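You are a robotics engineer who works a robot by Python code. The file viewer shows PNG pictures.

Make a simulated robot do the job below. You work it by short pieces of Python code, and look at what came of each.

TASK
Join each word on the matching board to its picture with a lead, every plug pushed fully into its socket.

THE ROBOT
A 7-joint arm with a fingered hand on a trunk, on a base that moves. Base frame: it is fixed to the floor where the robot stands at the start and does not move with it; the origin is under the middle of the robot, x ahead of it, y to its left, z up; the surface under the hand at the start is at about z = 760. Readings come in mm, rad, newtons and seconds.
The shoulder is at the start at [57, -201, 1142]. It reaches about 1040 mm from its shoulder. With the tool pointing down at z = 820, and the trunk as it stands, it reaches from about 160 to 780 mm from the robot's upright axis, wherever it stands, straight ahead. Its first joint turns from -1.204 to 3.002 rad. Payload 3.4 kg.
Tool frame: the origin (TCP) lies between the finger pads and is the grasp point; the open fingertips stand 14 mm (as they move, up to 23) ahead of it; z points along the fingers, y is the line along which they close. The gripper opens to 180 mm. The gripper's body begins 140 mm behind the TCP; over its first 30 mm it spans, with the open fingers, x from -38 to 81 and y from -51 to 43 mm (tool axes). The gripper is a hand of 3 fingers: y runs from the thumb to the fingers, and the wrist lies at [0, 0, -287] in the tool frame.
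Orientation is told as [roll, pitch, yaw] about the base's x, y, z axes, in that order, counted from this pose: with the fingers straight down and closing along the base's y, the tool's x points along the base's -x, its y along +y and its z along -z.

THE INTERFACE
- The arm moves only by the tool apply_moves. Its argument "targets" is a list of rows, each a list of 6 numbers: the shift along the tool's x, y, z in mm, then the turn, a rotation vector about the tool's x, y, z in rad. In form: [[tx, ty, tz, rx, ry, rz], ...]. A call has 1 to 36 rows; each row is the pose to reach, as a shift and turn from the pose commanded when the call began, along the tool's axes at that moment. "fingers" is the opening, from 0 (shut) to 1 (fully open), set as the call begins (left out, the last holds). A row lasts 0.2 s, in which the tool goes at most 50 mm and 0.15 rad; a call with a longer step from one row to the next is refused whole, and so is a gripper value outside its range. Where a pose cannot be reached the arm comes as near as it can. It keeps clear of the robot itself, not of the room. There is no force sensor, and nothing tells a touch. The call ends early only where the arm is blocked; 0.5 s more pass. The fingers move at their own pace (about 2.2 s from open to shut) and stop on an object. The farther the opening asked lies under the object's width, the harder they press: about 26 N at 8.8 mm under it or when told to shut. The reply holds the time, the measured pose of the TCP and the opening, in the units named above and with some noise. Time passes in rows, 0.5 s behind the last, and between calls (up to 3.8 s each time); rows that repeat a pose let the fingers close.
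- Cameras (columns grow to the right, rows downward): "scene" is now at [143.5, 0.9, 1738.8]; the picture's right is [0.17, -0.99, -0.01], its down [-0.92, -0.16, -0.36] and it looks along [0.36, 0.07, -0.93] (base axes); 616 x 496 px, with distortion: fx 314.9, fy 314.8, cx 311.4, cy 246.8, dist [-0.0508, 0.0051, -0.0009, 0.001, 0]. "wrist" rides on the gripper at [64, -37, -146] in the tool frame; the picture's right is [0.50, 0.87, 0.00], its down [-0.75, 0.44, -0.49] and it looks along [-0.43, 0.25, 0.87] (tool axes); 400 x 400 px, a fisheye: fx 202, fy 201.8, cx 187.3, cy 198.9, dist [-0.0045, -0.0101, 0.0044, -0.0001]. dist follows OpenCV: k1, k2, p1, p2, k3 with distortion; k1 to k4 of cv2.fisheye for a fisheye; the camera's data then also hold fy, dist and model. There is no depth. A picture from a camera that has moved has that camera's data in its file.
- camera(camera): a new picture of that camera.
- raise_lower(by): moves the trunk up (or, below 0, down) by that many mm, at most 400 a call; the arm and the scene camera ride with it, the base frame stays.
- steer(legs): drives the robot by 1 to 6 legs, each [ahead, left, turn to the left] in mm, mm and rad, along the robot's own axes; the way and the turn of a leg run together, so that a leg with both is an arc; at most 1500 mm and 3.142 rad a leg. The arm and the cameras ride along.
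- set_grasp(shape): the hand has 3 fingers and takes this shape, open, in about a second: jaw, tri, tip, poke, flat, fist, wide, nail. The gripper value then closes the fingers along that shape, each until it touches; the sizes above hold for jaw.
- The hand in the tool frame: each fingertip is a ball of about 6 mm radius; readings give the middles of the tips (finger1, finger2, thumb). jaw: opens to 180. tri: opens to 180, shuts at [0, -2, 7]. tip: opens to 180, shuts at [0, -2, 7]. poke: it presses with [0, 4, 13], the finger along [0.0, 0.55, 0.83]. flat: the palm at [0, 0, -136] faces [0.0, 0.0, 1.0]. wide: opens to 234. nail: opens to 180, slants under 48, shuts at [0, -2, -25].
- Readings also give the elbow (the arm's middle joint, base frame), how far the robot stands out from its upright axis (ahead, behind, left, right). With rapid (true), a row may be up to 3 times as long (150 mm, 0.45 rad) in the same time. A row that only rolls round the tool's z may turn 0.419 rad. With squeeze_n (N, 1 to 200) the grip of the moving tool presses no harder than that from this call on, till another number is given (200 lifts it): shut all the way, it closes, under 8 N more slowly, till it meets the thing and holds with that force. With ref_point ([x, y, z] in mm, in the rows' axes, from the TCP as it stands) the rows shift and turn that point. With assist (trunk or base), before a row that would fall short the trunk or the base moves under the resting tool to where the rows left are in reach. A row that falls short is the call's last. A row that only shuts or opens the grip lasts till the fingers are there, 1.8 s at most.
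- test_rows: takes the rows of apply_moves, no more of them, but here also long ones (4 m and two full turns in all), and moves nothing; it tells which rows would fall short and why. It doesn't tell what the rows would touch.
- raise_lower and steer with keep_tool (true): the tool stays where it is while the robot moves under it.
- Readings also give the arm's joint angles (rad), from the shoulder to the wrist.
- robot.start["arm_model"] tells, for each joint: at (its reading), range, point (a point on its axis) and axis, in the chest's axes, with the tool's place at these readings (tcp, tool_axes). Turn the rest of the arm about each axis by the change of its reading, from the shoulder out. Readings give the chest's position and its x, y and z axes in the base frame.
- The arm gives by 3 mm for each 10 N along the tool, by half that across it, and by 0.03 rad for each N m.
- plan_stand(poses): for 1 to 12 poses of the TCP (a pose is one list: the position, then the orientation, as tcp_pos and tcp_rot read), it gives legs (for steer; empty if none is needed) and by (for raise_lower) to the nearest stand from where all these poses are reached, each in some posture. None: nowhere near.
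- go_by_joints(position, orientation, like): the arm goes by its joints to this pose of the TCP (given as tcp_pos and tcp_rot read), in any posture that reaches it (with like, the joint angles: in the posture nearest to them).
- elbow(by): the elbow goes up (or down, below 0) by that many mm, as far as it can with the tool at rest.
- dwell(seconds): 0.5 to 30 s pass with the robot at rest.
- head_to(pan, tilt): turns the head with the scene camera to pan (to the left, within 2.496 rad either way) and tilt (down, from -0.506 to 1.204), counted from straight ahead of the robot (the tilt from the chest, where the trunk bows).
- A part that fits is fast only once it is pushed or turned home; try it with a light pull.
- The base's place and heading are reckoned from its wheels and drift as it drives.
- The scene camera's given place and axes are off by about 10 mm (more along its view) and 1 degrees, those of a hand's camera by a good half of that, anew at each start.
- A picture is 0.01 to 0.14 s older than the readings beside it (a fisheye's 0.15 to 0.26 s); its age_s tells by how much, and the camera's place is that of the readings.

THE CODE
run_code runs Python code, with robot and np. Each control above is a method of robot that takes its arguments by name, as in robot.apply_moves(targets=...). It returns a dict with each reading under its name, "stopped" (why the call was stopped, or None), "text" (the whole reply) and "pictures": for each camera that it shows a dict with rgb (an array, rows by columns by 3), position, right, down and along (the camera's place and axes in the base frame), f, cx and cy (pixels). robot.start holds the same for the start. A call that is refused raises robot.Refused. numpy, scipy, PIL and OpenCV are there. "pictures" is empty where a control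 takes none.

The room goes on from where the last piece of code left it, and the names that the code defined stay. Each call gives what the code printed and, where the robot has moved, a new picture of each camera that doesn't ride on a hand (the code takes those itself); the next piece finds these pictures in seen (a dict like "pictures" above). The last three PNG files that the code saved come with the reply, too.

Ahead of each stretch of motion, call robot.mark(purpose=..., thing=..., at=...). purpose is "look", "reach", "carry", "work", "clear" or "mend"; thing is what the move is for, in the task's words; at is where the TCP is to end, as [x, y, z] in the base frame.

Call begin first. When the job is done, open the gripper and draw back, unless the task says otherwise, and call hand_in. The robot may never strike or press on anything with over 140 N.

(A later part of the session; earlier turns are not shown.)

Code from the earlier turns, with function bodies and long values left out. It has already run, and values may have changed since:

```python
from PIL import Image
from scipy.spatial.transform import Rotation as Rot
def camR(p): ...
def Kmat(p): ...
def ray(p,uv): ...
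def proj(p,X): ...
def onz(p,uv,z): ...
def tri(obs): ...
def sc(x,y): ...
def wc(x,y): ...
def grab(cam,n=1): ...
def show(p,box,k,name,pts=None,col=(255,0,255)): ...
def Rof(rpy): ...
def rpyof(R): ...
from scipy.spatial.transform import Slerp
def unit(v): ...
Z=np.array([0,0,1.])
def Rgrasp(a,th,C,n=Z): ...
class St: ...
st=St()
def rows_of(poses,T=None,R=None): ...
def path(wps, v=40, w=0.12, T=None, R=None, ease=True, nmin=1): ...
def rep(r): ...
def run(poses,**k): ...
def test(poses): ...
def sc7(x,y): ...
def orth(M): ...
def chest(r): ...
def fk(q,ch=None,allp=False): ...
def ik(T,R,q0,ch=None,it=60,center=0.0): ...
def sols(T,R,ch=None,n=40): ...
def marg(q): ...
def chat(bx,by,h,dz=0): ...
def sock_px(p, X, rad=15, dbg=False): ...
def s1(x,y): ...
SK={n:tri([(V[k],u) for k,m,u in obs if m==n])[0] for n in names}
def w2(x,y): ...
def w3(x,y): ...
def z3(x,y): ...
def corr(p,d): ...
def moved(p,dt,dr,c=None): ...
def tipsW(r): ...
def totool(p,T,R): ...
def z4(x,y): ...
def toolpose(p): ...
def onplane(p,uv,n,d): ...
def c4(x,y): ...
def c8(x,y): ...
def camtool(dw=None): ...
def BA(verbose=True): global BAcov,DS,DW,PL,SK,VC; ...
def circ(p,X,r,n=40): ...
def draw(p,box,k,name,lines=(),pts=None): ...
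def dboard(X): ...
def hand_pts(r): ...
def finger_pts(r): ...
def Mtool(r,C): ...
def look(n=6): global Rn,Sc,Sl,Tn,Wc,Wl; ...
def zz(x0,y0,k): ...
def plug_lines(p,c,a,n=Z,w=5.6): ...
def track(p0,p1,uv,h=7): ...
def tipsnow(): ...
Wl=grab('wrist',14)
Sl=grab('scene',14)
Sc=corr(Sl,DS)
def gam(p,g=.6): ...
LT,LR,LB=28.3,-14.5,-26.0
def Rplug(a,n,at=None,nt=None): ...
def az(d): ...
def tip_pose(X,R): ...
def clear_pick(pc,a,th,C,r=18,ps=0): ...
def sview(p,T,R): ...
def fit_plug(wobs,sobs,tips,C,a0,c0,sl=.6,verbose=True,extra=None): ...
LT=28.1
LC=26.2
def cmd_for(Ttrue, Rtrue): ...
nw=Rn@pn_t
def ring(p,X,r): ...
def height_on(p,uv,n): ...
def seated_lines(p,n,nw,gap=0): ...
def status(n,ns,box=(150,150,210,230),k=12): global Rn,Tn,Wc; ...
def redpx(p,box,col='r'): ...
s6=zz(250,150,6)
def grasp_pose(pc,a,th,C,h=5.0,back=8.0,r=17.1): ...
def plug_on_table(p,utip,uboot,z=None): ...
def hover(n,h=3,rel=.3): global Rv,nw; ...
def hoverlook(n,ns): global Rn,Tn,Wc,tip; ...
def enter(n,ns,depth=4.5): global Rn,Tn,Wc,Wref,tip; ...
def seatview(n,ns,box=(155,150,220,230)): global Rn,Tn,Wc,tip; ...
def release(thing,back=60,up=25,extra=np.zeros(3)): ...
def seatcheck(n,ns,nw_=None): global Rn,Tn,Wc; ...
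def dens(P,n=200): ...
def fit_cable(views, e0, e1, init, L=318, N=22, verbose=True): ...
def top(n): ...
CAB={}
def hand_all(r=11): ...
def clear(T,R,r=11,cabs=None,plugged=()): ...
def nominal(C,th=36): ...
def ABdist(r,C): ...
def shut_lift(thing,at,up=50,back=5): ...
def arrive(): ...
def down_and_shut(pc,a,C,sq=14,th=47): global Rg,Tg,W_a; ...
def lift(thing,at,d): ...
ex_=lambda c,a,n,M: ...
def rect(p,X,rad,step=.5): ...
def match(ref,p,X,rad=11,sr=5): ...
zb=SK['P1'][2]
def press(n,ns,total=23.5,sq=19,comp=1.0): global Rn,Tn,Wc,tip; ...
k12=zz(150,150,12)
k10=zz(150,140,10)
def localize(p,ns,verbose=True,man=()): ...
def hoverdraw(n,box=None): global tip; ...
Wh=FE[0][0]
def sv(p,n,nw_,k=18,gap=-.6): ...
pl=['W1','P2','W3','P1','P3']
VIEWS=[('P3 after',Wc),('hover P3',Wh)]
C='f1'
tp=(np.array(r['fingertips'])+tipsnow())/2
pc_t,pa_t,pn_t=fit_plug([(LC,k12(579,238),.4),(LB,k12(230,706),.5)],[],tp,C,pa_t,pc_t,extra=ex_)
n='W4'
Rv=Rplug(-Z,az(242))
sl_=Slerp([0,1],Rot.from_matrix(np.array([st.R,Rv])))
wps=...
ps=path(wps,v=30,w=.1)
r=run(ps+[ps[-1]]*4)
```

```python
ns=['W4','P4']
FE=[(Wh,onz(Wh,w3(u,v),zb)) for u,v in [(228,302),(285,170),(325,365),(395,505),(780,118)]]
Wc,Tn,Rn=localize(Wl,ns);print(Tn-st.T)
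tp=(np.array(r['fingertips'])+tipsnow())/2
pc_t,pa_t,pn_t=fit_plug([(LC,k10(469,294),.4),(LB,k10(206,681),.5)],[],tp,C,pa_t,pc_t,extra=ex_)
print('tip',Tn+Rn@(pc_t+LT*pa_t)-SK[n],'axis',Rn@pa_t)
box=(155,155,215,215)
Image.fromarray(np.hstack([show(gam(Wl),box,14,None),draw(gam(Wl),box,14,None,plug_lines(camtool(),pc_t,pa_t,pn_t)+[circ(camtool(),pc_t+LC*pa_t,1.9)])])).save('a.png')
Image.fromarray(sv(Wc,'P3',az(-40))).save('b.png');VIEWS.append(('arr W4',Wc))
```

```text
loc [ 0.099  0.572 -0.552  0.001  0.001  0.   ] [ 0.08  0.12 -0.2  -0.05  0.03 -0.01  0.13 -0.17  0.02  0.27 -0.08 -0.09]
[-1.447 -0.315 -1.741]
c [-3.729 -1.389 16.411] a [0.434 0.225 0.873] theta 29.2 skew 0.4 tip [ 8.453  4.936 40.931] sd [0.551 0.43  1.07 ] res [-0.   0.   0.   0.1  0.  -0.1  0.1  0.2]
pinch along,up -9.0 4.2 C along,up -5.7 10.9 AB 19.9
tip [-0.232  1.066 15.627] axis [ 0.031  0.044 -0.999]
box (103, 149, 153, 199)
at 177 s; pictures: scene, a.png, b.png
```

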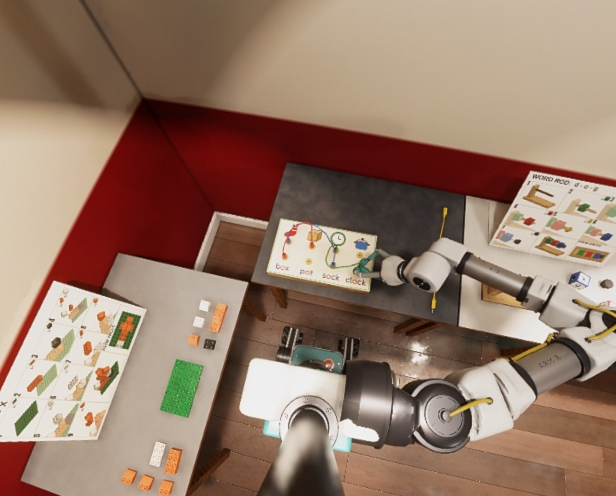

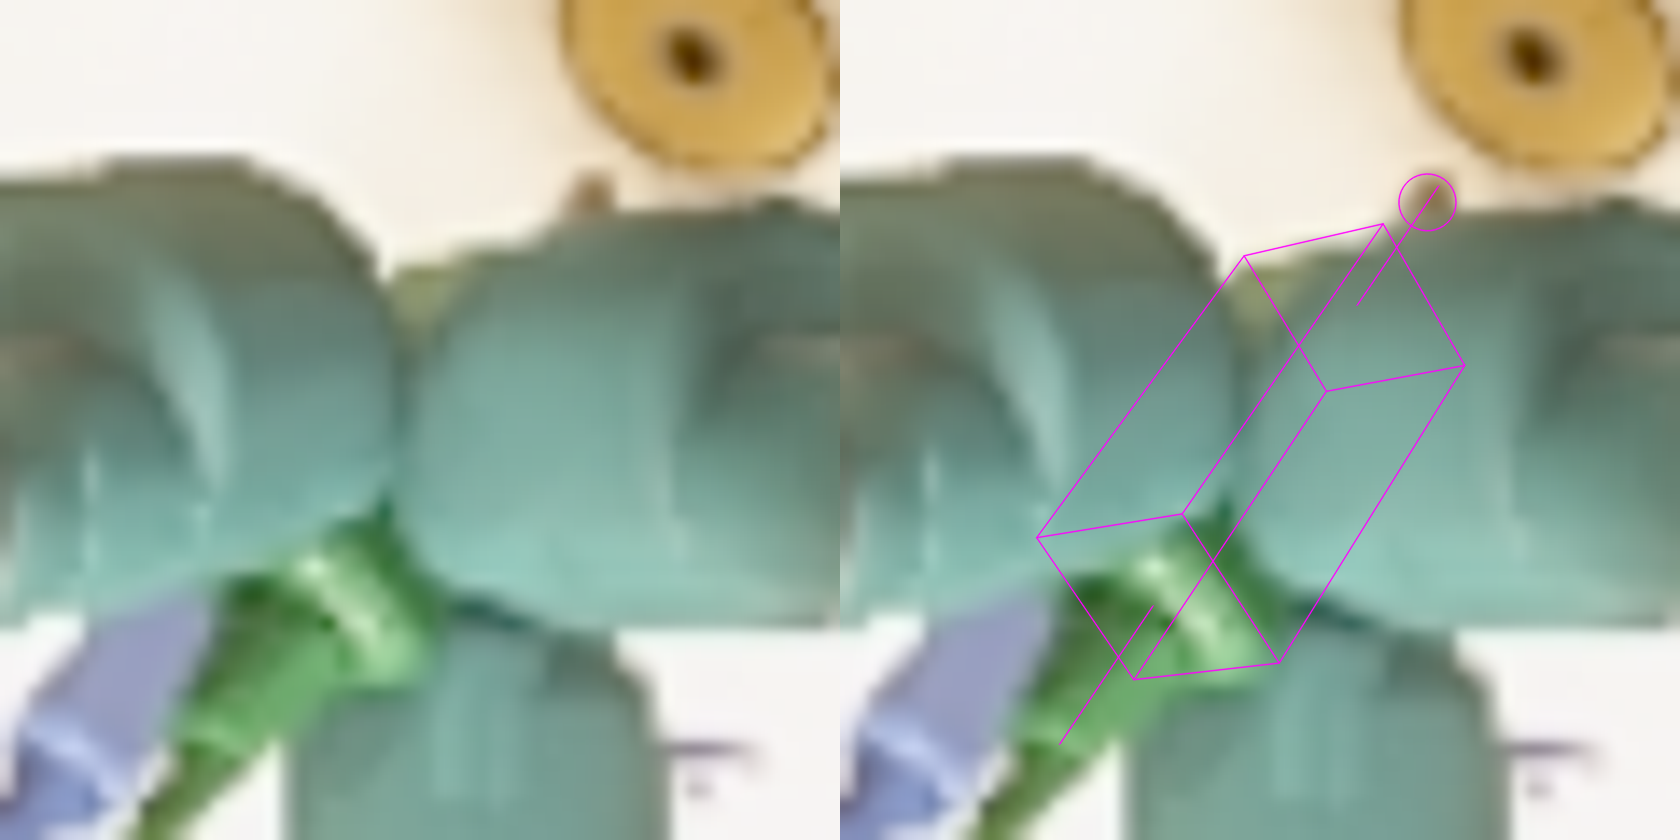

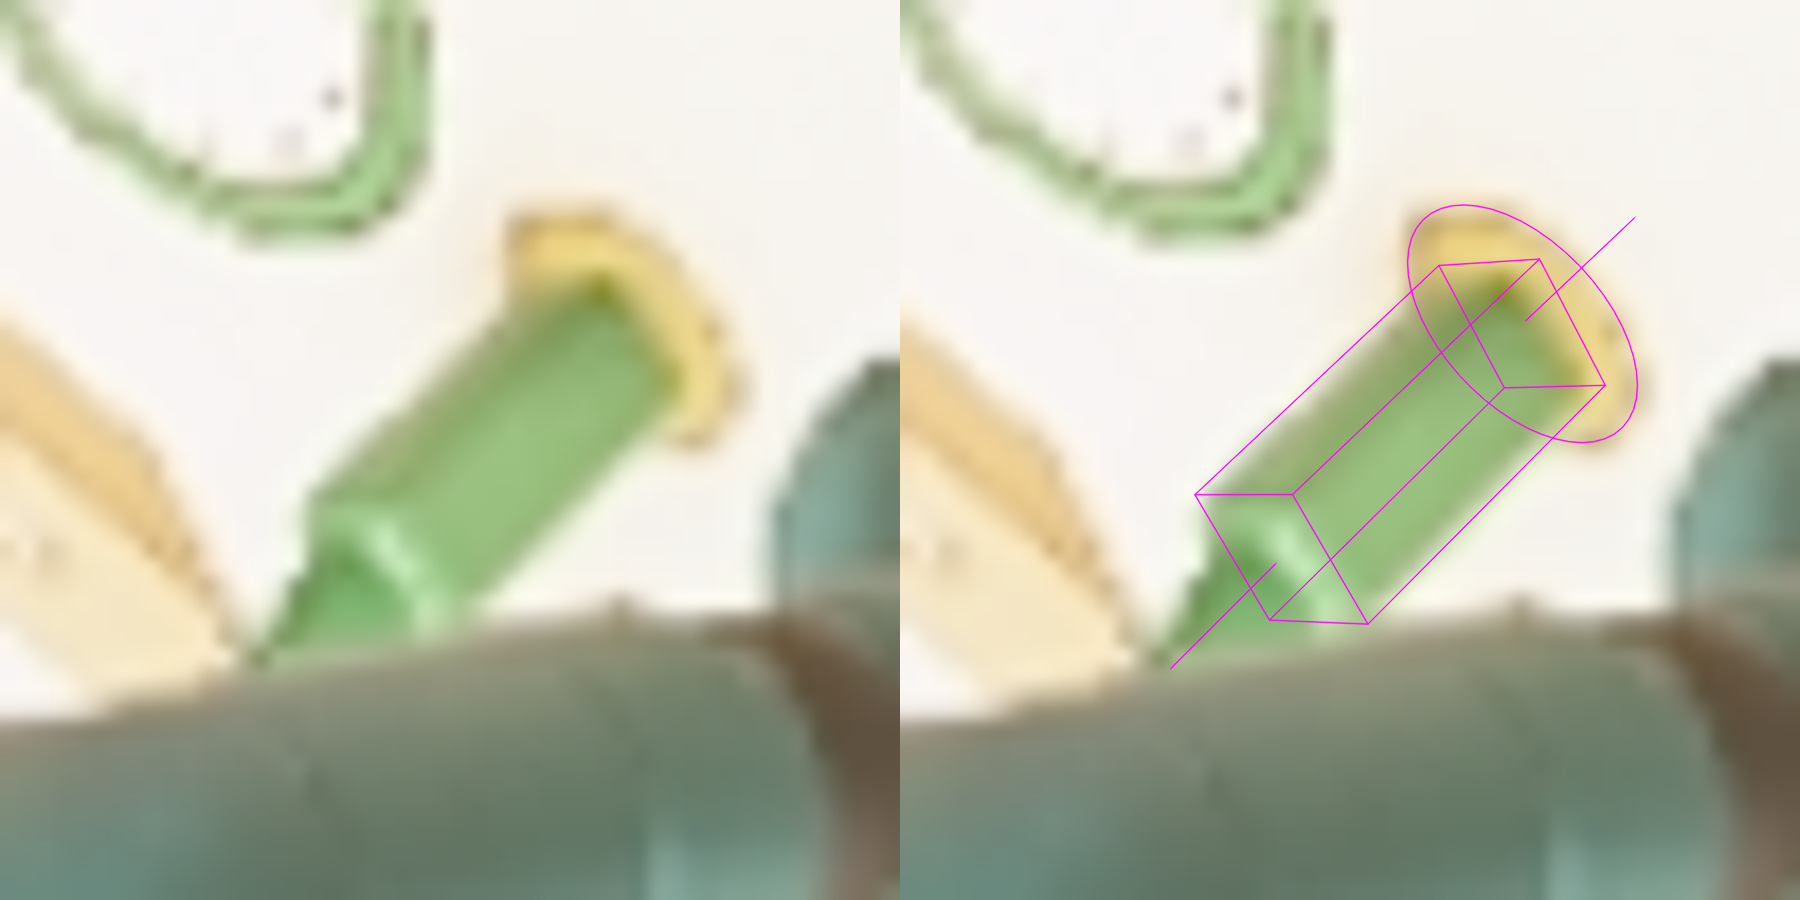

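```python
FE=[(Wc,onz(Wc,w3(u,v),zb)) for u,v in [(352,268),(402,243),(372,338),(335,430),(755,505),(835,533),(347,145)]]
robot.mark(purpose='work',thing='green plug into the socket of the word clock',at=(tip_pose(SK[n]+[0,0,-13.5],Rplug(-Z,Rn@pn_t))[0]).tolist())
ps=path([hover(n)],v=6);r=run(ps+[ps[-1]]*3)
ns=['P4'];hoverlook(n,ns)
```

```text
t 178.3 stopped None tcp [400.7  73.4 842.8] err(base) [-0.192 -1.146 -0.894] rot err [ 0.005  0.003 -0.002] grip 10.1
  tips [[1.8, 2.1, 6.1], [-9.8, 7.2, 7.2], [0.2, -10.1, 6.3]] q [1.534, 1.101, -1.995, 2.145, -1.838, 0.679, 1.025] elbow [229.1, -356.0, 1235.6]
cam-tool [400.488  73.926 842.584] [-0.404 -0.62  -1.11 ] [ 0.004  0.003 -0.004]
loc [ 0.51   0.175 -0.058 -0.    -0.001  0.001] [-0.09 -0.05 -0.01  0.13  0.01  0.08  0.08 -0.03 -0.05 -0.1   0.01 -0.13  0.07  0.08 -0.01  0.01]
off [ 0.107 -0.444 -1.168] tip [ 0.48  -0.18   2.393] axis [-0.002  0.004 -1.   ]
box (179, 150, 219, 190)
at 178 s; pictures: scene, a.png
```

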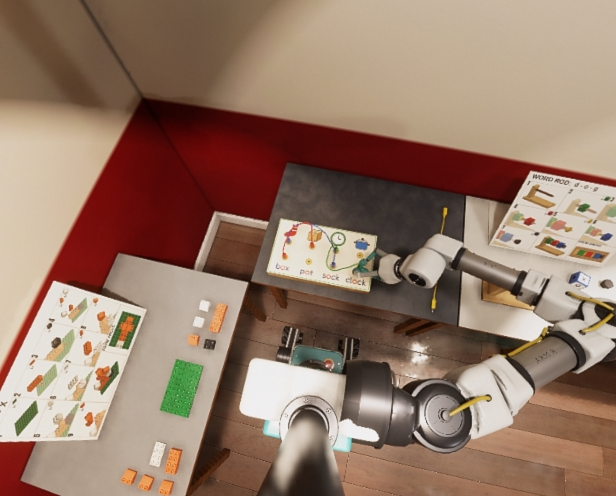

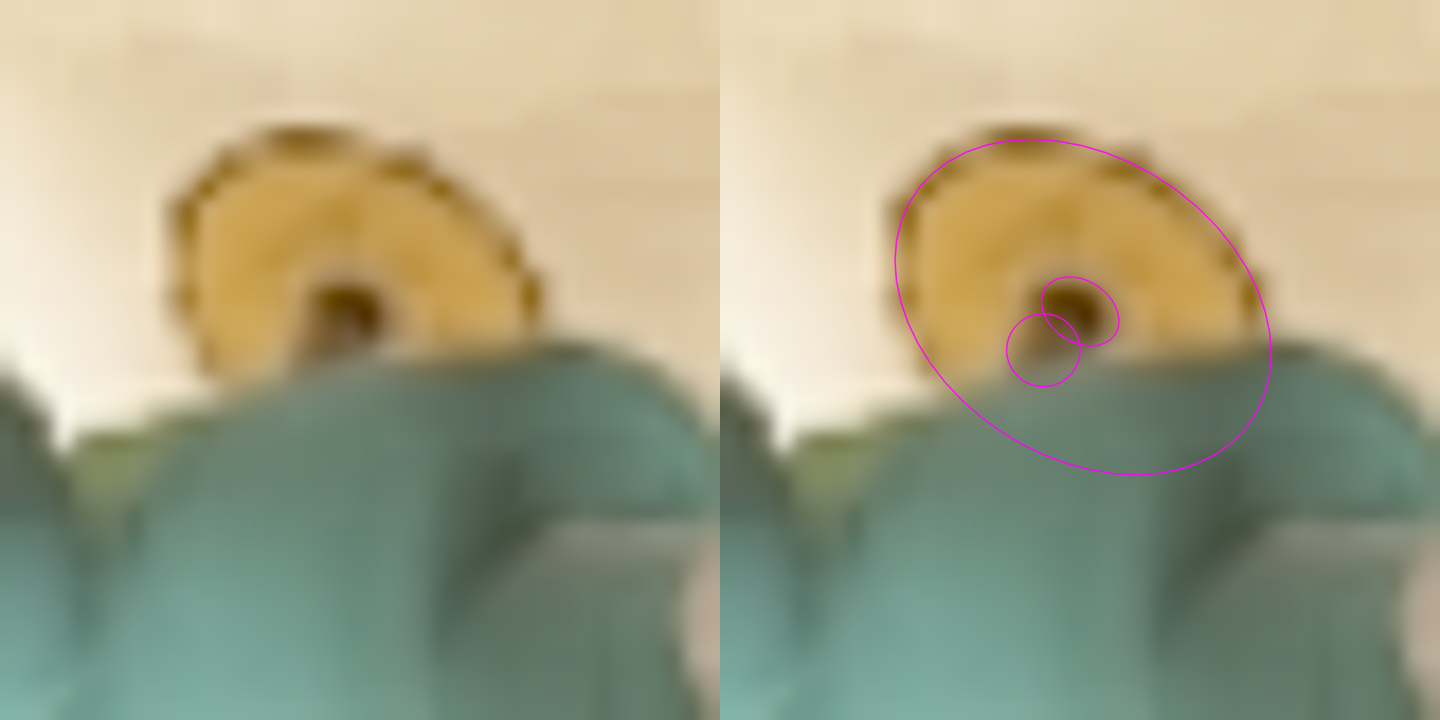

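```python
r=enter(n,ns,depth=5)
```

```text
t 180.0 stopped None tcp [401.   73.2 837.9] err(base) [ 0.589 -1.526  1.599] rot err [ 0.005  0.002 -0.002] grip 10.1
  tips [[1.8, 2.1, 6.1], [-9.8, 7.2, 7.2], [0.2, -10.1, 6.3]] q [1.518, 1.096, -1.997, 2.136, -1.852, 0.667, 1.026] elbow [227.6, -359.1, 1230.6]
cam-tool [400.732  75.157 836.702] [0.32  0.43  0.402] [ 0.005  0.001 -0.004]
loc [-0.314 -0.467 -0.914 -0.001 -0.     0.001] [-0.01 -0.09  0.04  0.07  0.01  0.04  0.1  -0.02 -0.01  0.02 -0.09 -0.04]
off [ 0.006 -0.037 -0.512] tip (if not slipped) [-0.034  0.449 -4.326] axis [-0.     0.005 -1.   ]
at 180 s; pictures: scene, a.png
```

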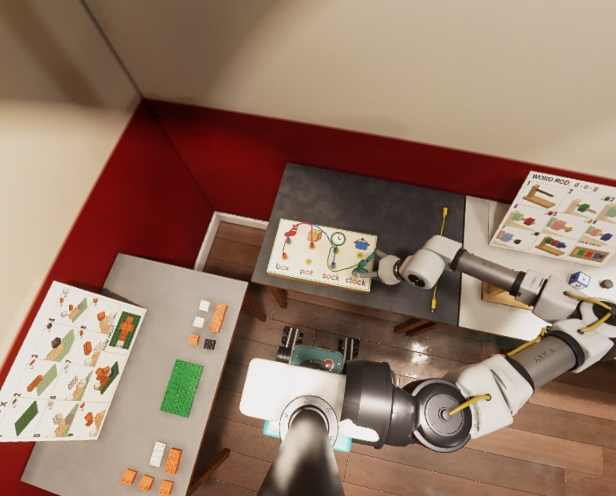

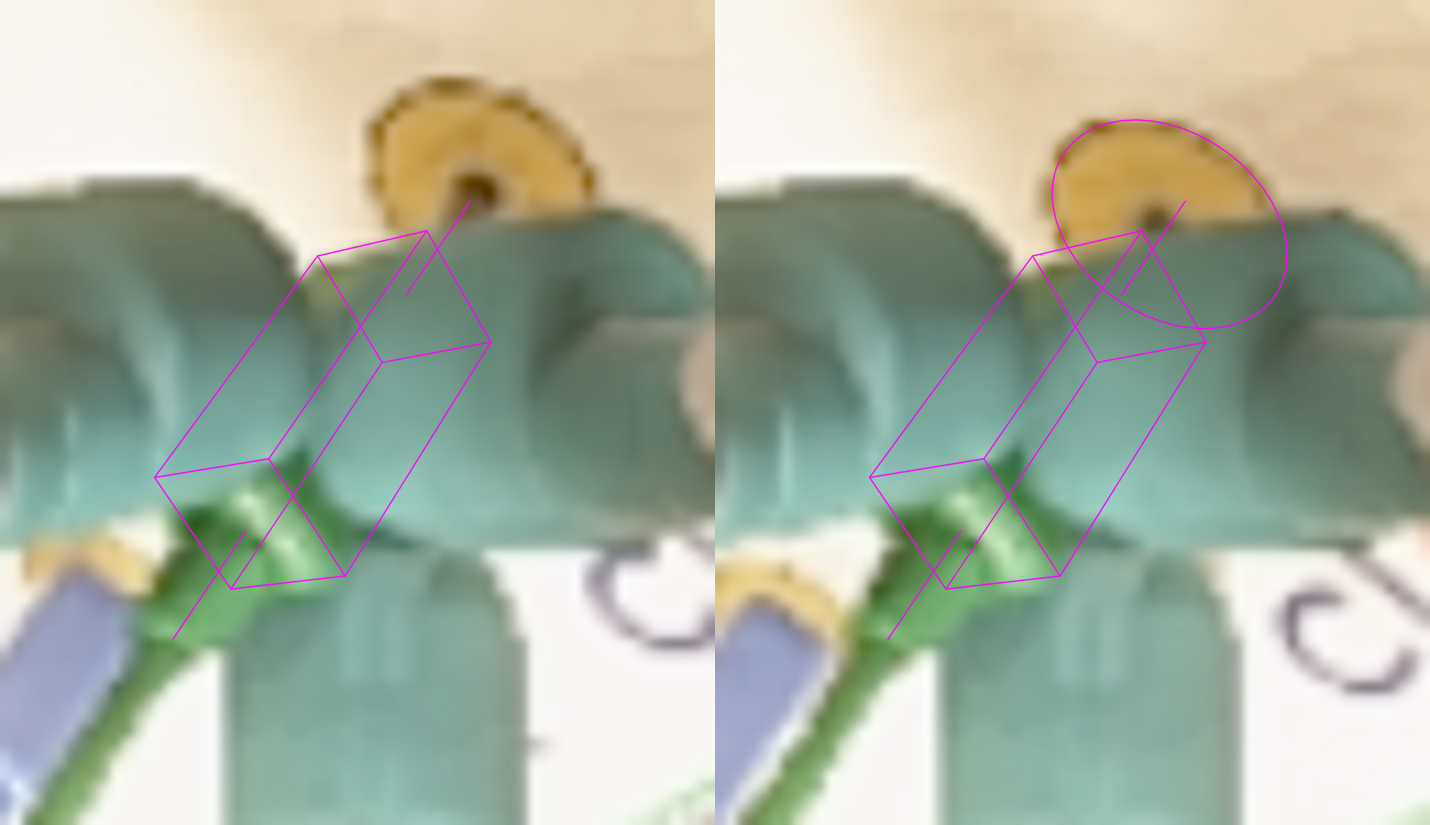

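```python
r=press(n,ns,total=21.5,sq=18,comp=2.0);print('AB',ABdist(r,C))
Image.fromarray(np.hstack([draw(gam(Wl),(145,150,210,230),11,None),draw(gam(Wl),(145,150,210,230),11,None,seated_lines(Wc,n,Rn@pn_t,-.6)+[ring(Wc,SK[n],10.7)])])).save('a.png')
```

```text
every row is in reach
fingertips at the last pose, as now bent (base frame): [[401.0, 77.0, 812.0], [395.0, 88.0, 816.0], [412.0, 79.0, 816.0]]
t 182.8 stopped None tcp [401.2  73.3 825.1] err(base) [-0.203 -2.905  5.973] rot err [ 0.003 -0.001 -0.001] grip 12.0
  tips [[0.7, 0.6, 5.6], [-9.3, 5.5, 6.0], [0.6, -9.8, 5.6]] q [1.491, 1.079, -1.995, 2.114, -1.874, 0.653, 1.033] elbow [230.4, -355.3, 1225.8]
cam-tool [400.467  75.388 823.616] [-0.935 -0.817  4.489] [ 0.003  0.    -0.002]
loc [ 0.532 -0.501 -0.313 -0.001 -0.001  0.   ] [-0.02 -0.1  -0.    0.11  0.05  0.09  0.13  0.02 -0.05 -0.06 -0.11 -0.1 ]
off [-0.403 -1.318  4.176] tip (if not slipped) [  0.593   0.554 -16.832] axis [ 0.001  0.003 -1.   ]
AB 18.22800043888523
at 183 s; pictures: scene, a.png
```

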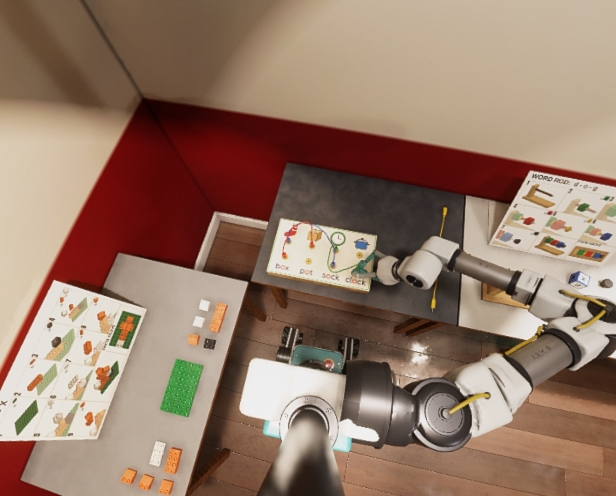

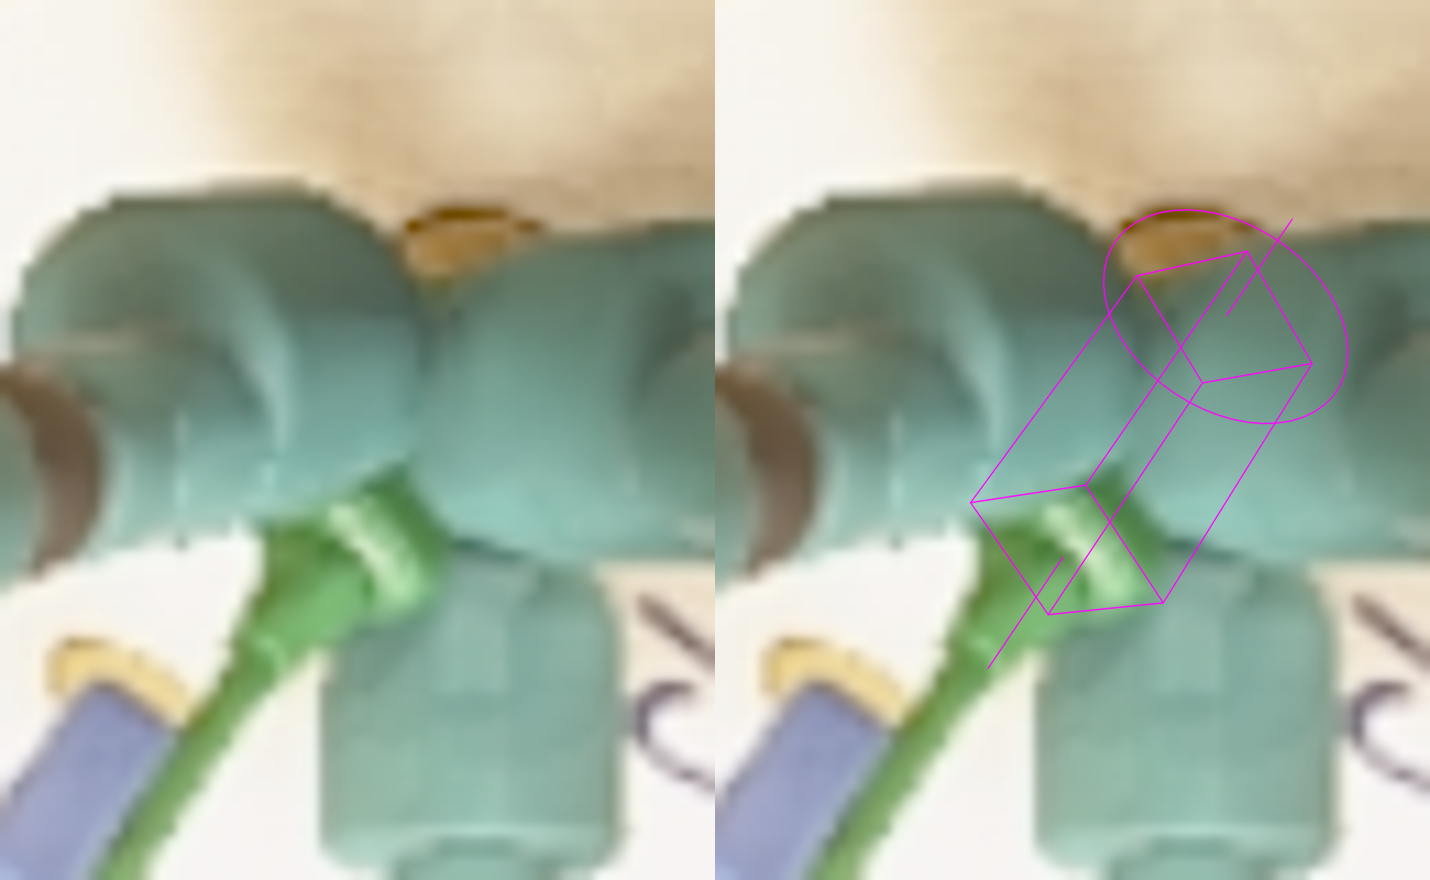

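```python
print(height_on(Wc,zz(145,150,11)(262,661),n))
r=release('green plug in the socket of the word clock',back=45,up=8)
seatcheck(n,ns)
Image.fromarray(sv(Wc,n,nw)).save('a.png');VIEWS.append(('W4 after',Wc));S_g=Sc
```

```text
(np.float64(39.91), 0.86)
t 183.8 stopped None tcp [400.4  75.5 825.5] err(base) [-0.761  0.085  1.897] rot err [ 0.001  0.002 -0.002] grip 11.9
  tips [[0.7, 0.6, 5.6], [-9.3, 5.5, 6.0], [-0.2, -9.8, 5.8]] q [1.492, 1.08, -1.993, 2.119, -1.876, 0.658, 1.038] elbow [230.4, -355.3, 1225.8]
t 186.5 stopped None tcp [392.3  56.4 870.9] err(base) [0.067 1.102 0.046] rot err [-0.002  0.001 -0.001] grip 33.1
  tips [[20.1, 11.1, 7.2], [-19.7, 11.1, 6.8], [-0.3, -24.5, 8.6]] q [1.574, 1.19, -1.979, 2.194, -1.772, 0.726, 0.949] elbow [198.7, -377.6, 1249.7]
cam-tool [391.806  55.531 870.992] [-0.426  0.233  0.139] [-0.    -0.    -0.003]
loc [ 0.456 -0.229 -1.231  0.     0.001 -0.   ] [-0.07 -0.03 -0.09  0.06  0.02 -0.06  0.07 -0.05  0.01  0.02  0.07  0.05]
box (161, 137, 211, 197)
box (161, 142, 211, 192)
at 187 s; pictures: scene, b.png, c.png, a.png
```

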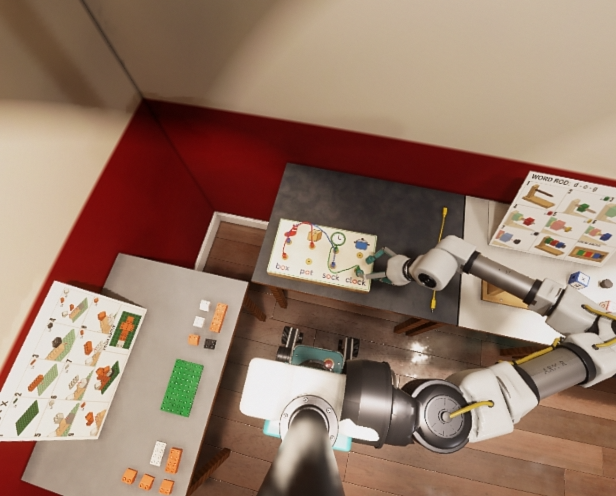

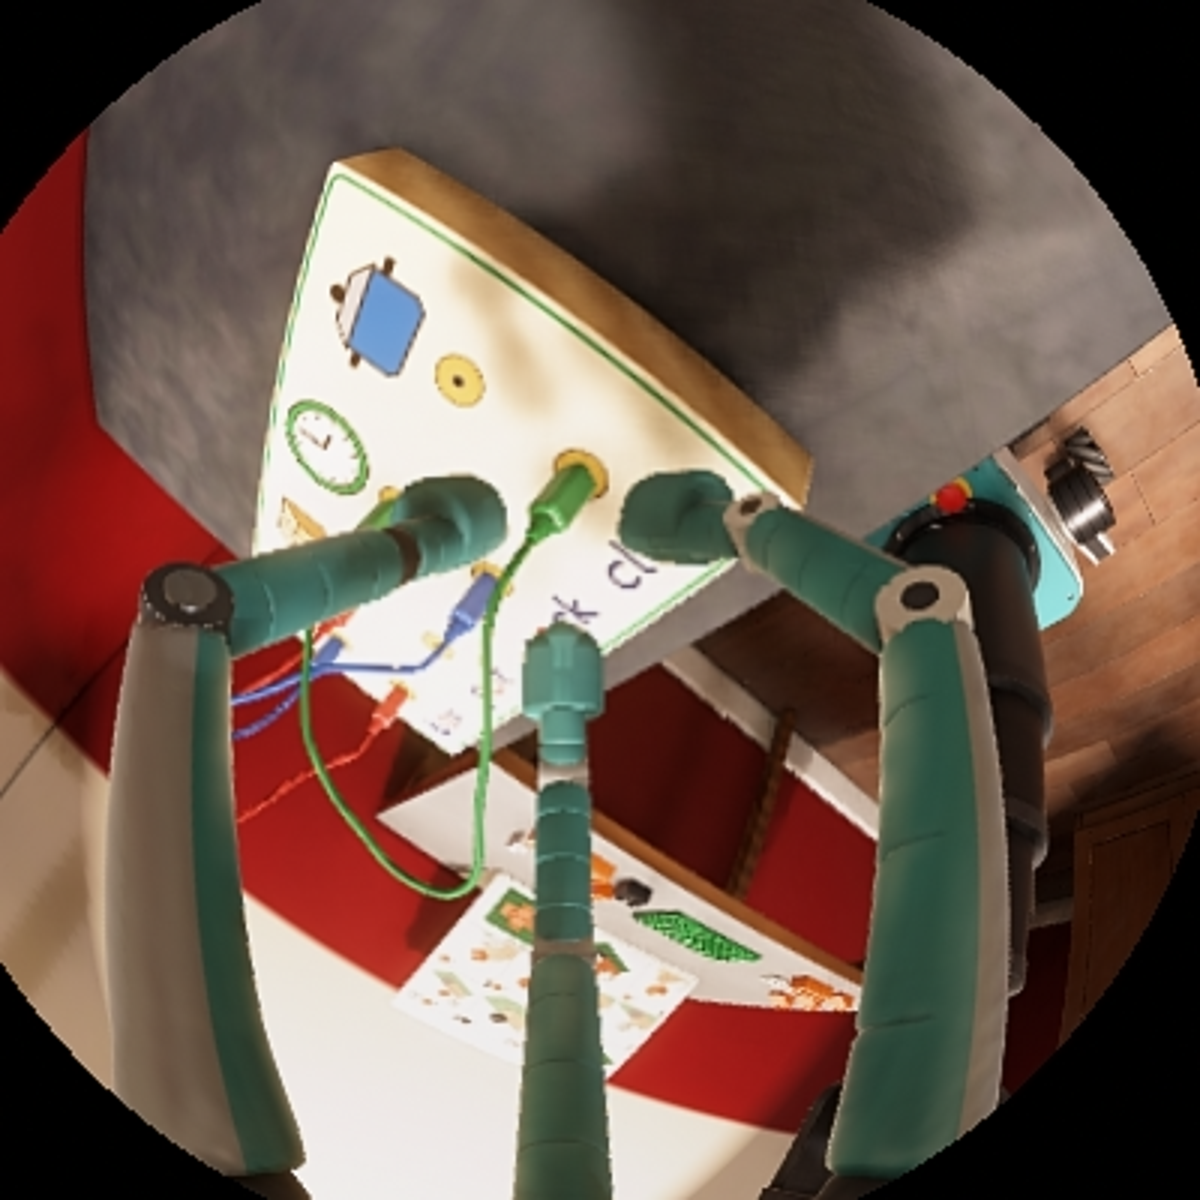

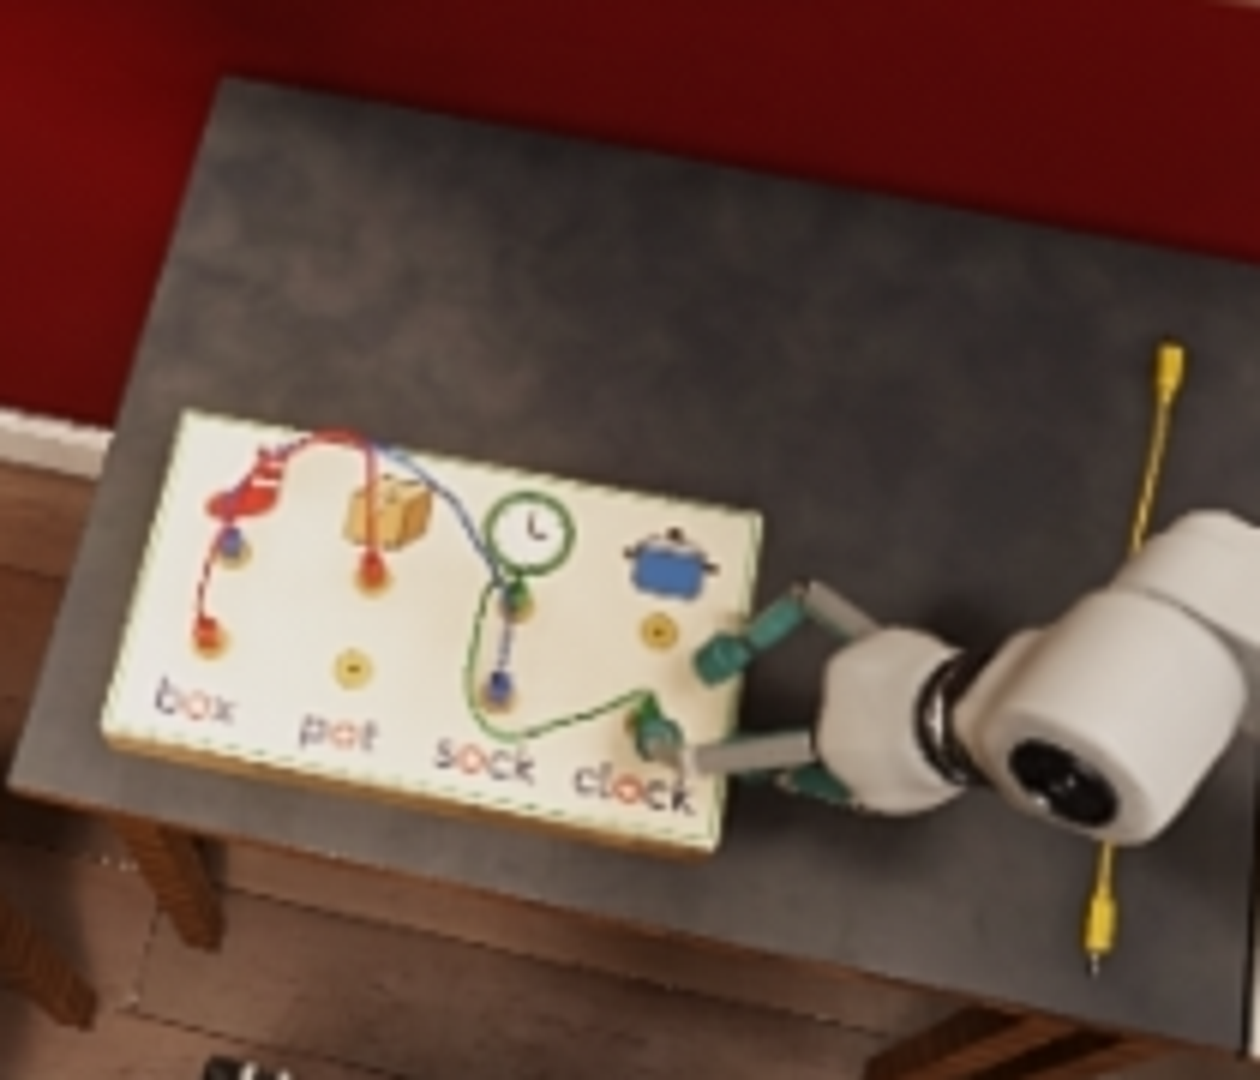

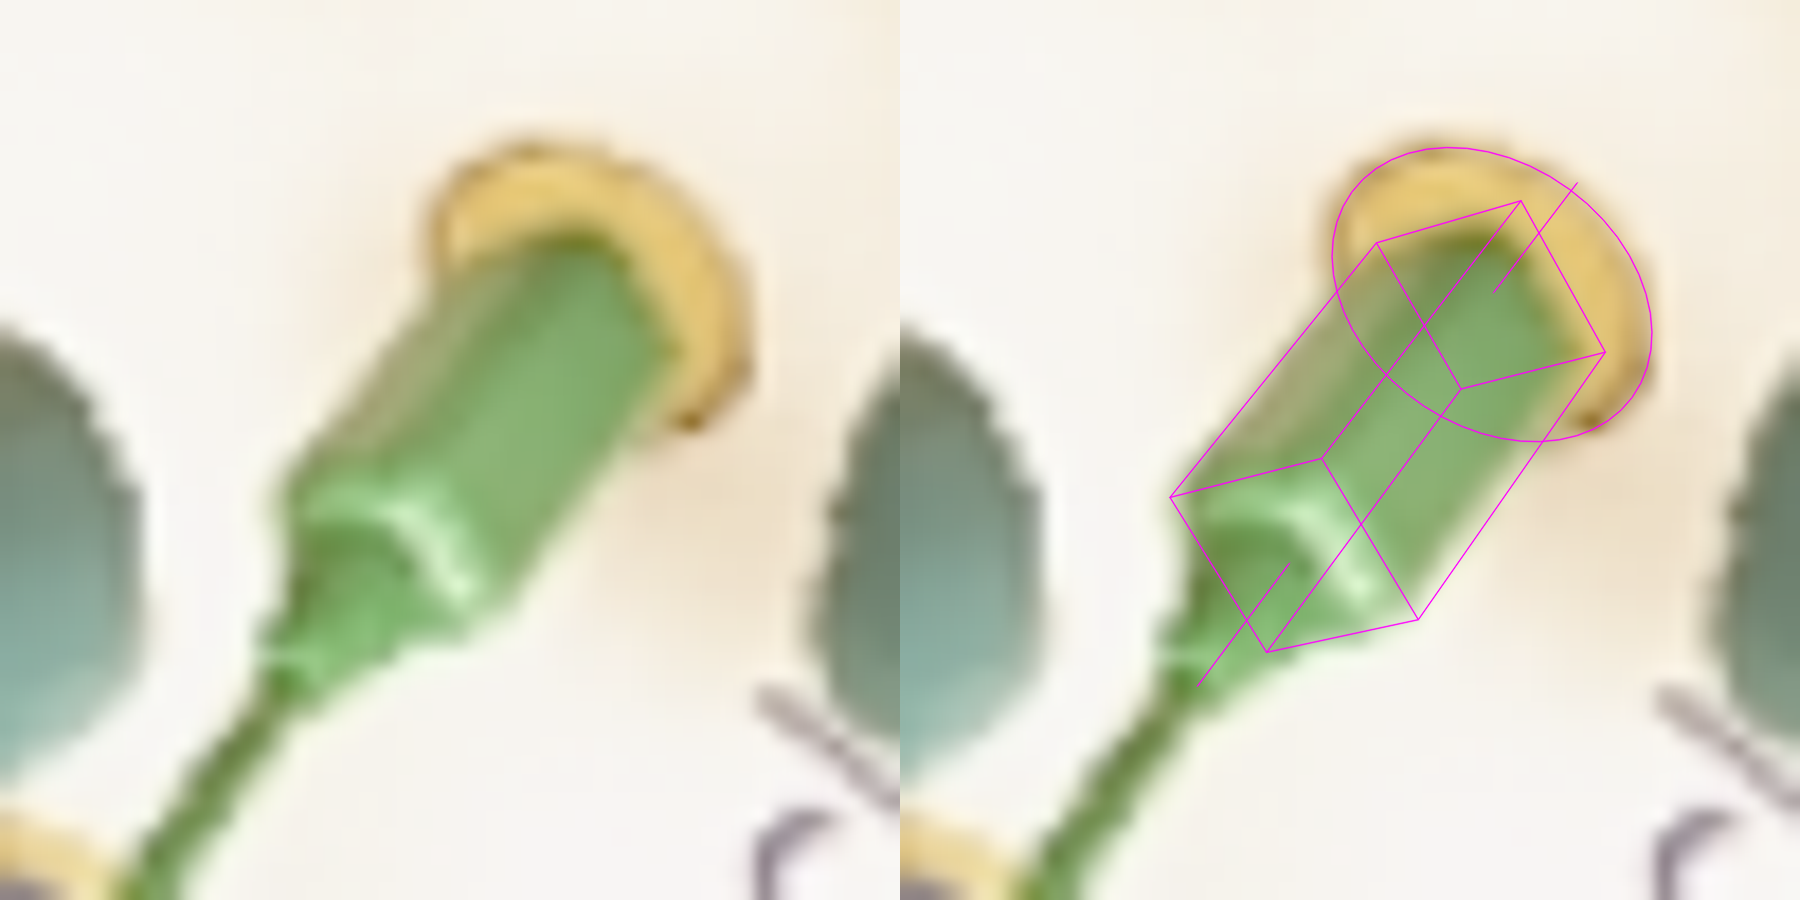

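```python
Uw=[w3(*u) for u in [(525,550),(503,580),(490,620),(487,680),(486,760),(481,820),(478,870),(465,890),(445,895),(420,887),(380,855),(340,803),(315,755),(306,700),(306,645)]]
Us=[s6(*u) for u in [(635,694),(600,706),(560,722),(520,738),(495,735),(475,712),(470,680),(475,635),(485,595)]]
init=np.array([SK['P3']+[0,0,40],(460,172,875),(420,185,920),(380,170,945),(380,130,920),(400,90,870),SK['W4']+[0,0,40]])
CAB['g']=fit_cable([(Wc,Uw,1.),(Sc,Us,.5)],top('P3'),top('W4'),init)
pl=['W1','P2','W3','P1','P3','W4']
draw(Sl,(250,150,460,330),6,'c.png',[proj(Sc,dens(X)) for X in CAB.values()])
draw(Wl,(0,0,400,400),3,'b.png',[proj(Wc,dens(X)) for X in CAB.values()])
show(Sl,(425,195,465,235),24,'a.png')
print(CAB['b'].round());print(CAB['r'].round())
```

```text
rms 0.53
[[465. 169. 840.]
 [463. 171. 855.]
 [459. 174. 869.]
 [452. 177. 882.]
 [443. 181. 894.]
 [433. 184. 905.]
 [422. 186. 914.]
 [408. 187. 921.]
 [394. 187. 927.]
 [380. 187. 932.]
 [365. 185. 934.]
 [352. 178. 933.]
 [346. 165. 927.]
 [350. 154. 918.]
 [358. 144. 910.]
 [367. 134. 901.]
 [375. 125. 893.]
 [383. 116. 884.]
 [392. 107. 876.]
 [400.  98. 866.]
 [404.  90. 854.]
 [405.  85. 840.]]
[[407. 171. 840.]
 [409. 171. 855.]
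 [415. 169. 869.]
 [425. 167. 880.]
 [436. 168. 890.]
 [448. 172. 898.]
 [460. 180. 906.]
 [469. 189. 913.]
 [477. 201. 920.]
 [482. 213. 926.]
 [486. 227. 931.]
 [489. 242. 934.]
 [489. 257. 935.]
 [488. 272. 934.]
 [486. 286. 928.]
 [483. 298. 918.]
 [481. 307. 907.]
 [478. 316. 894.]
 [475. 324. 882.]
 [473. 331. 868.]
 [471. 337. 854.]
 [469. 341. 840.]]
[[411. 342. 840.]
 [414. 343. 855.]
 [417. 342. 870.]
 [422. 340. 885.]
 [426. 338. 899.]
 [431. 334. 914.]
 [435. 330. 928.]
 [439. 323. 941.]
 [446. 316. 953.]
 [452. 307. 964.]
 [460. 296. 971.]
 [468. 283. 974.]
 [476. 270. 971.]
 [481. 262. 959.]
 [483. 257. 945.]
 [485. 255. 929.]
 [486. 256. 914.]
 [483. 256. 899.]
 [477. 256. 885.]
 [472. 255. 870.]
 [469. 255. 855.]
 [467. 255. 840.]]
at 187 s; pictures: c.png, b.png, a.png
```

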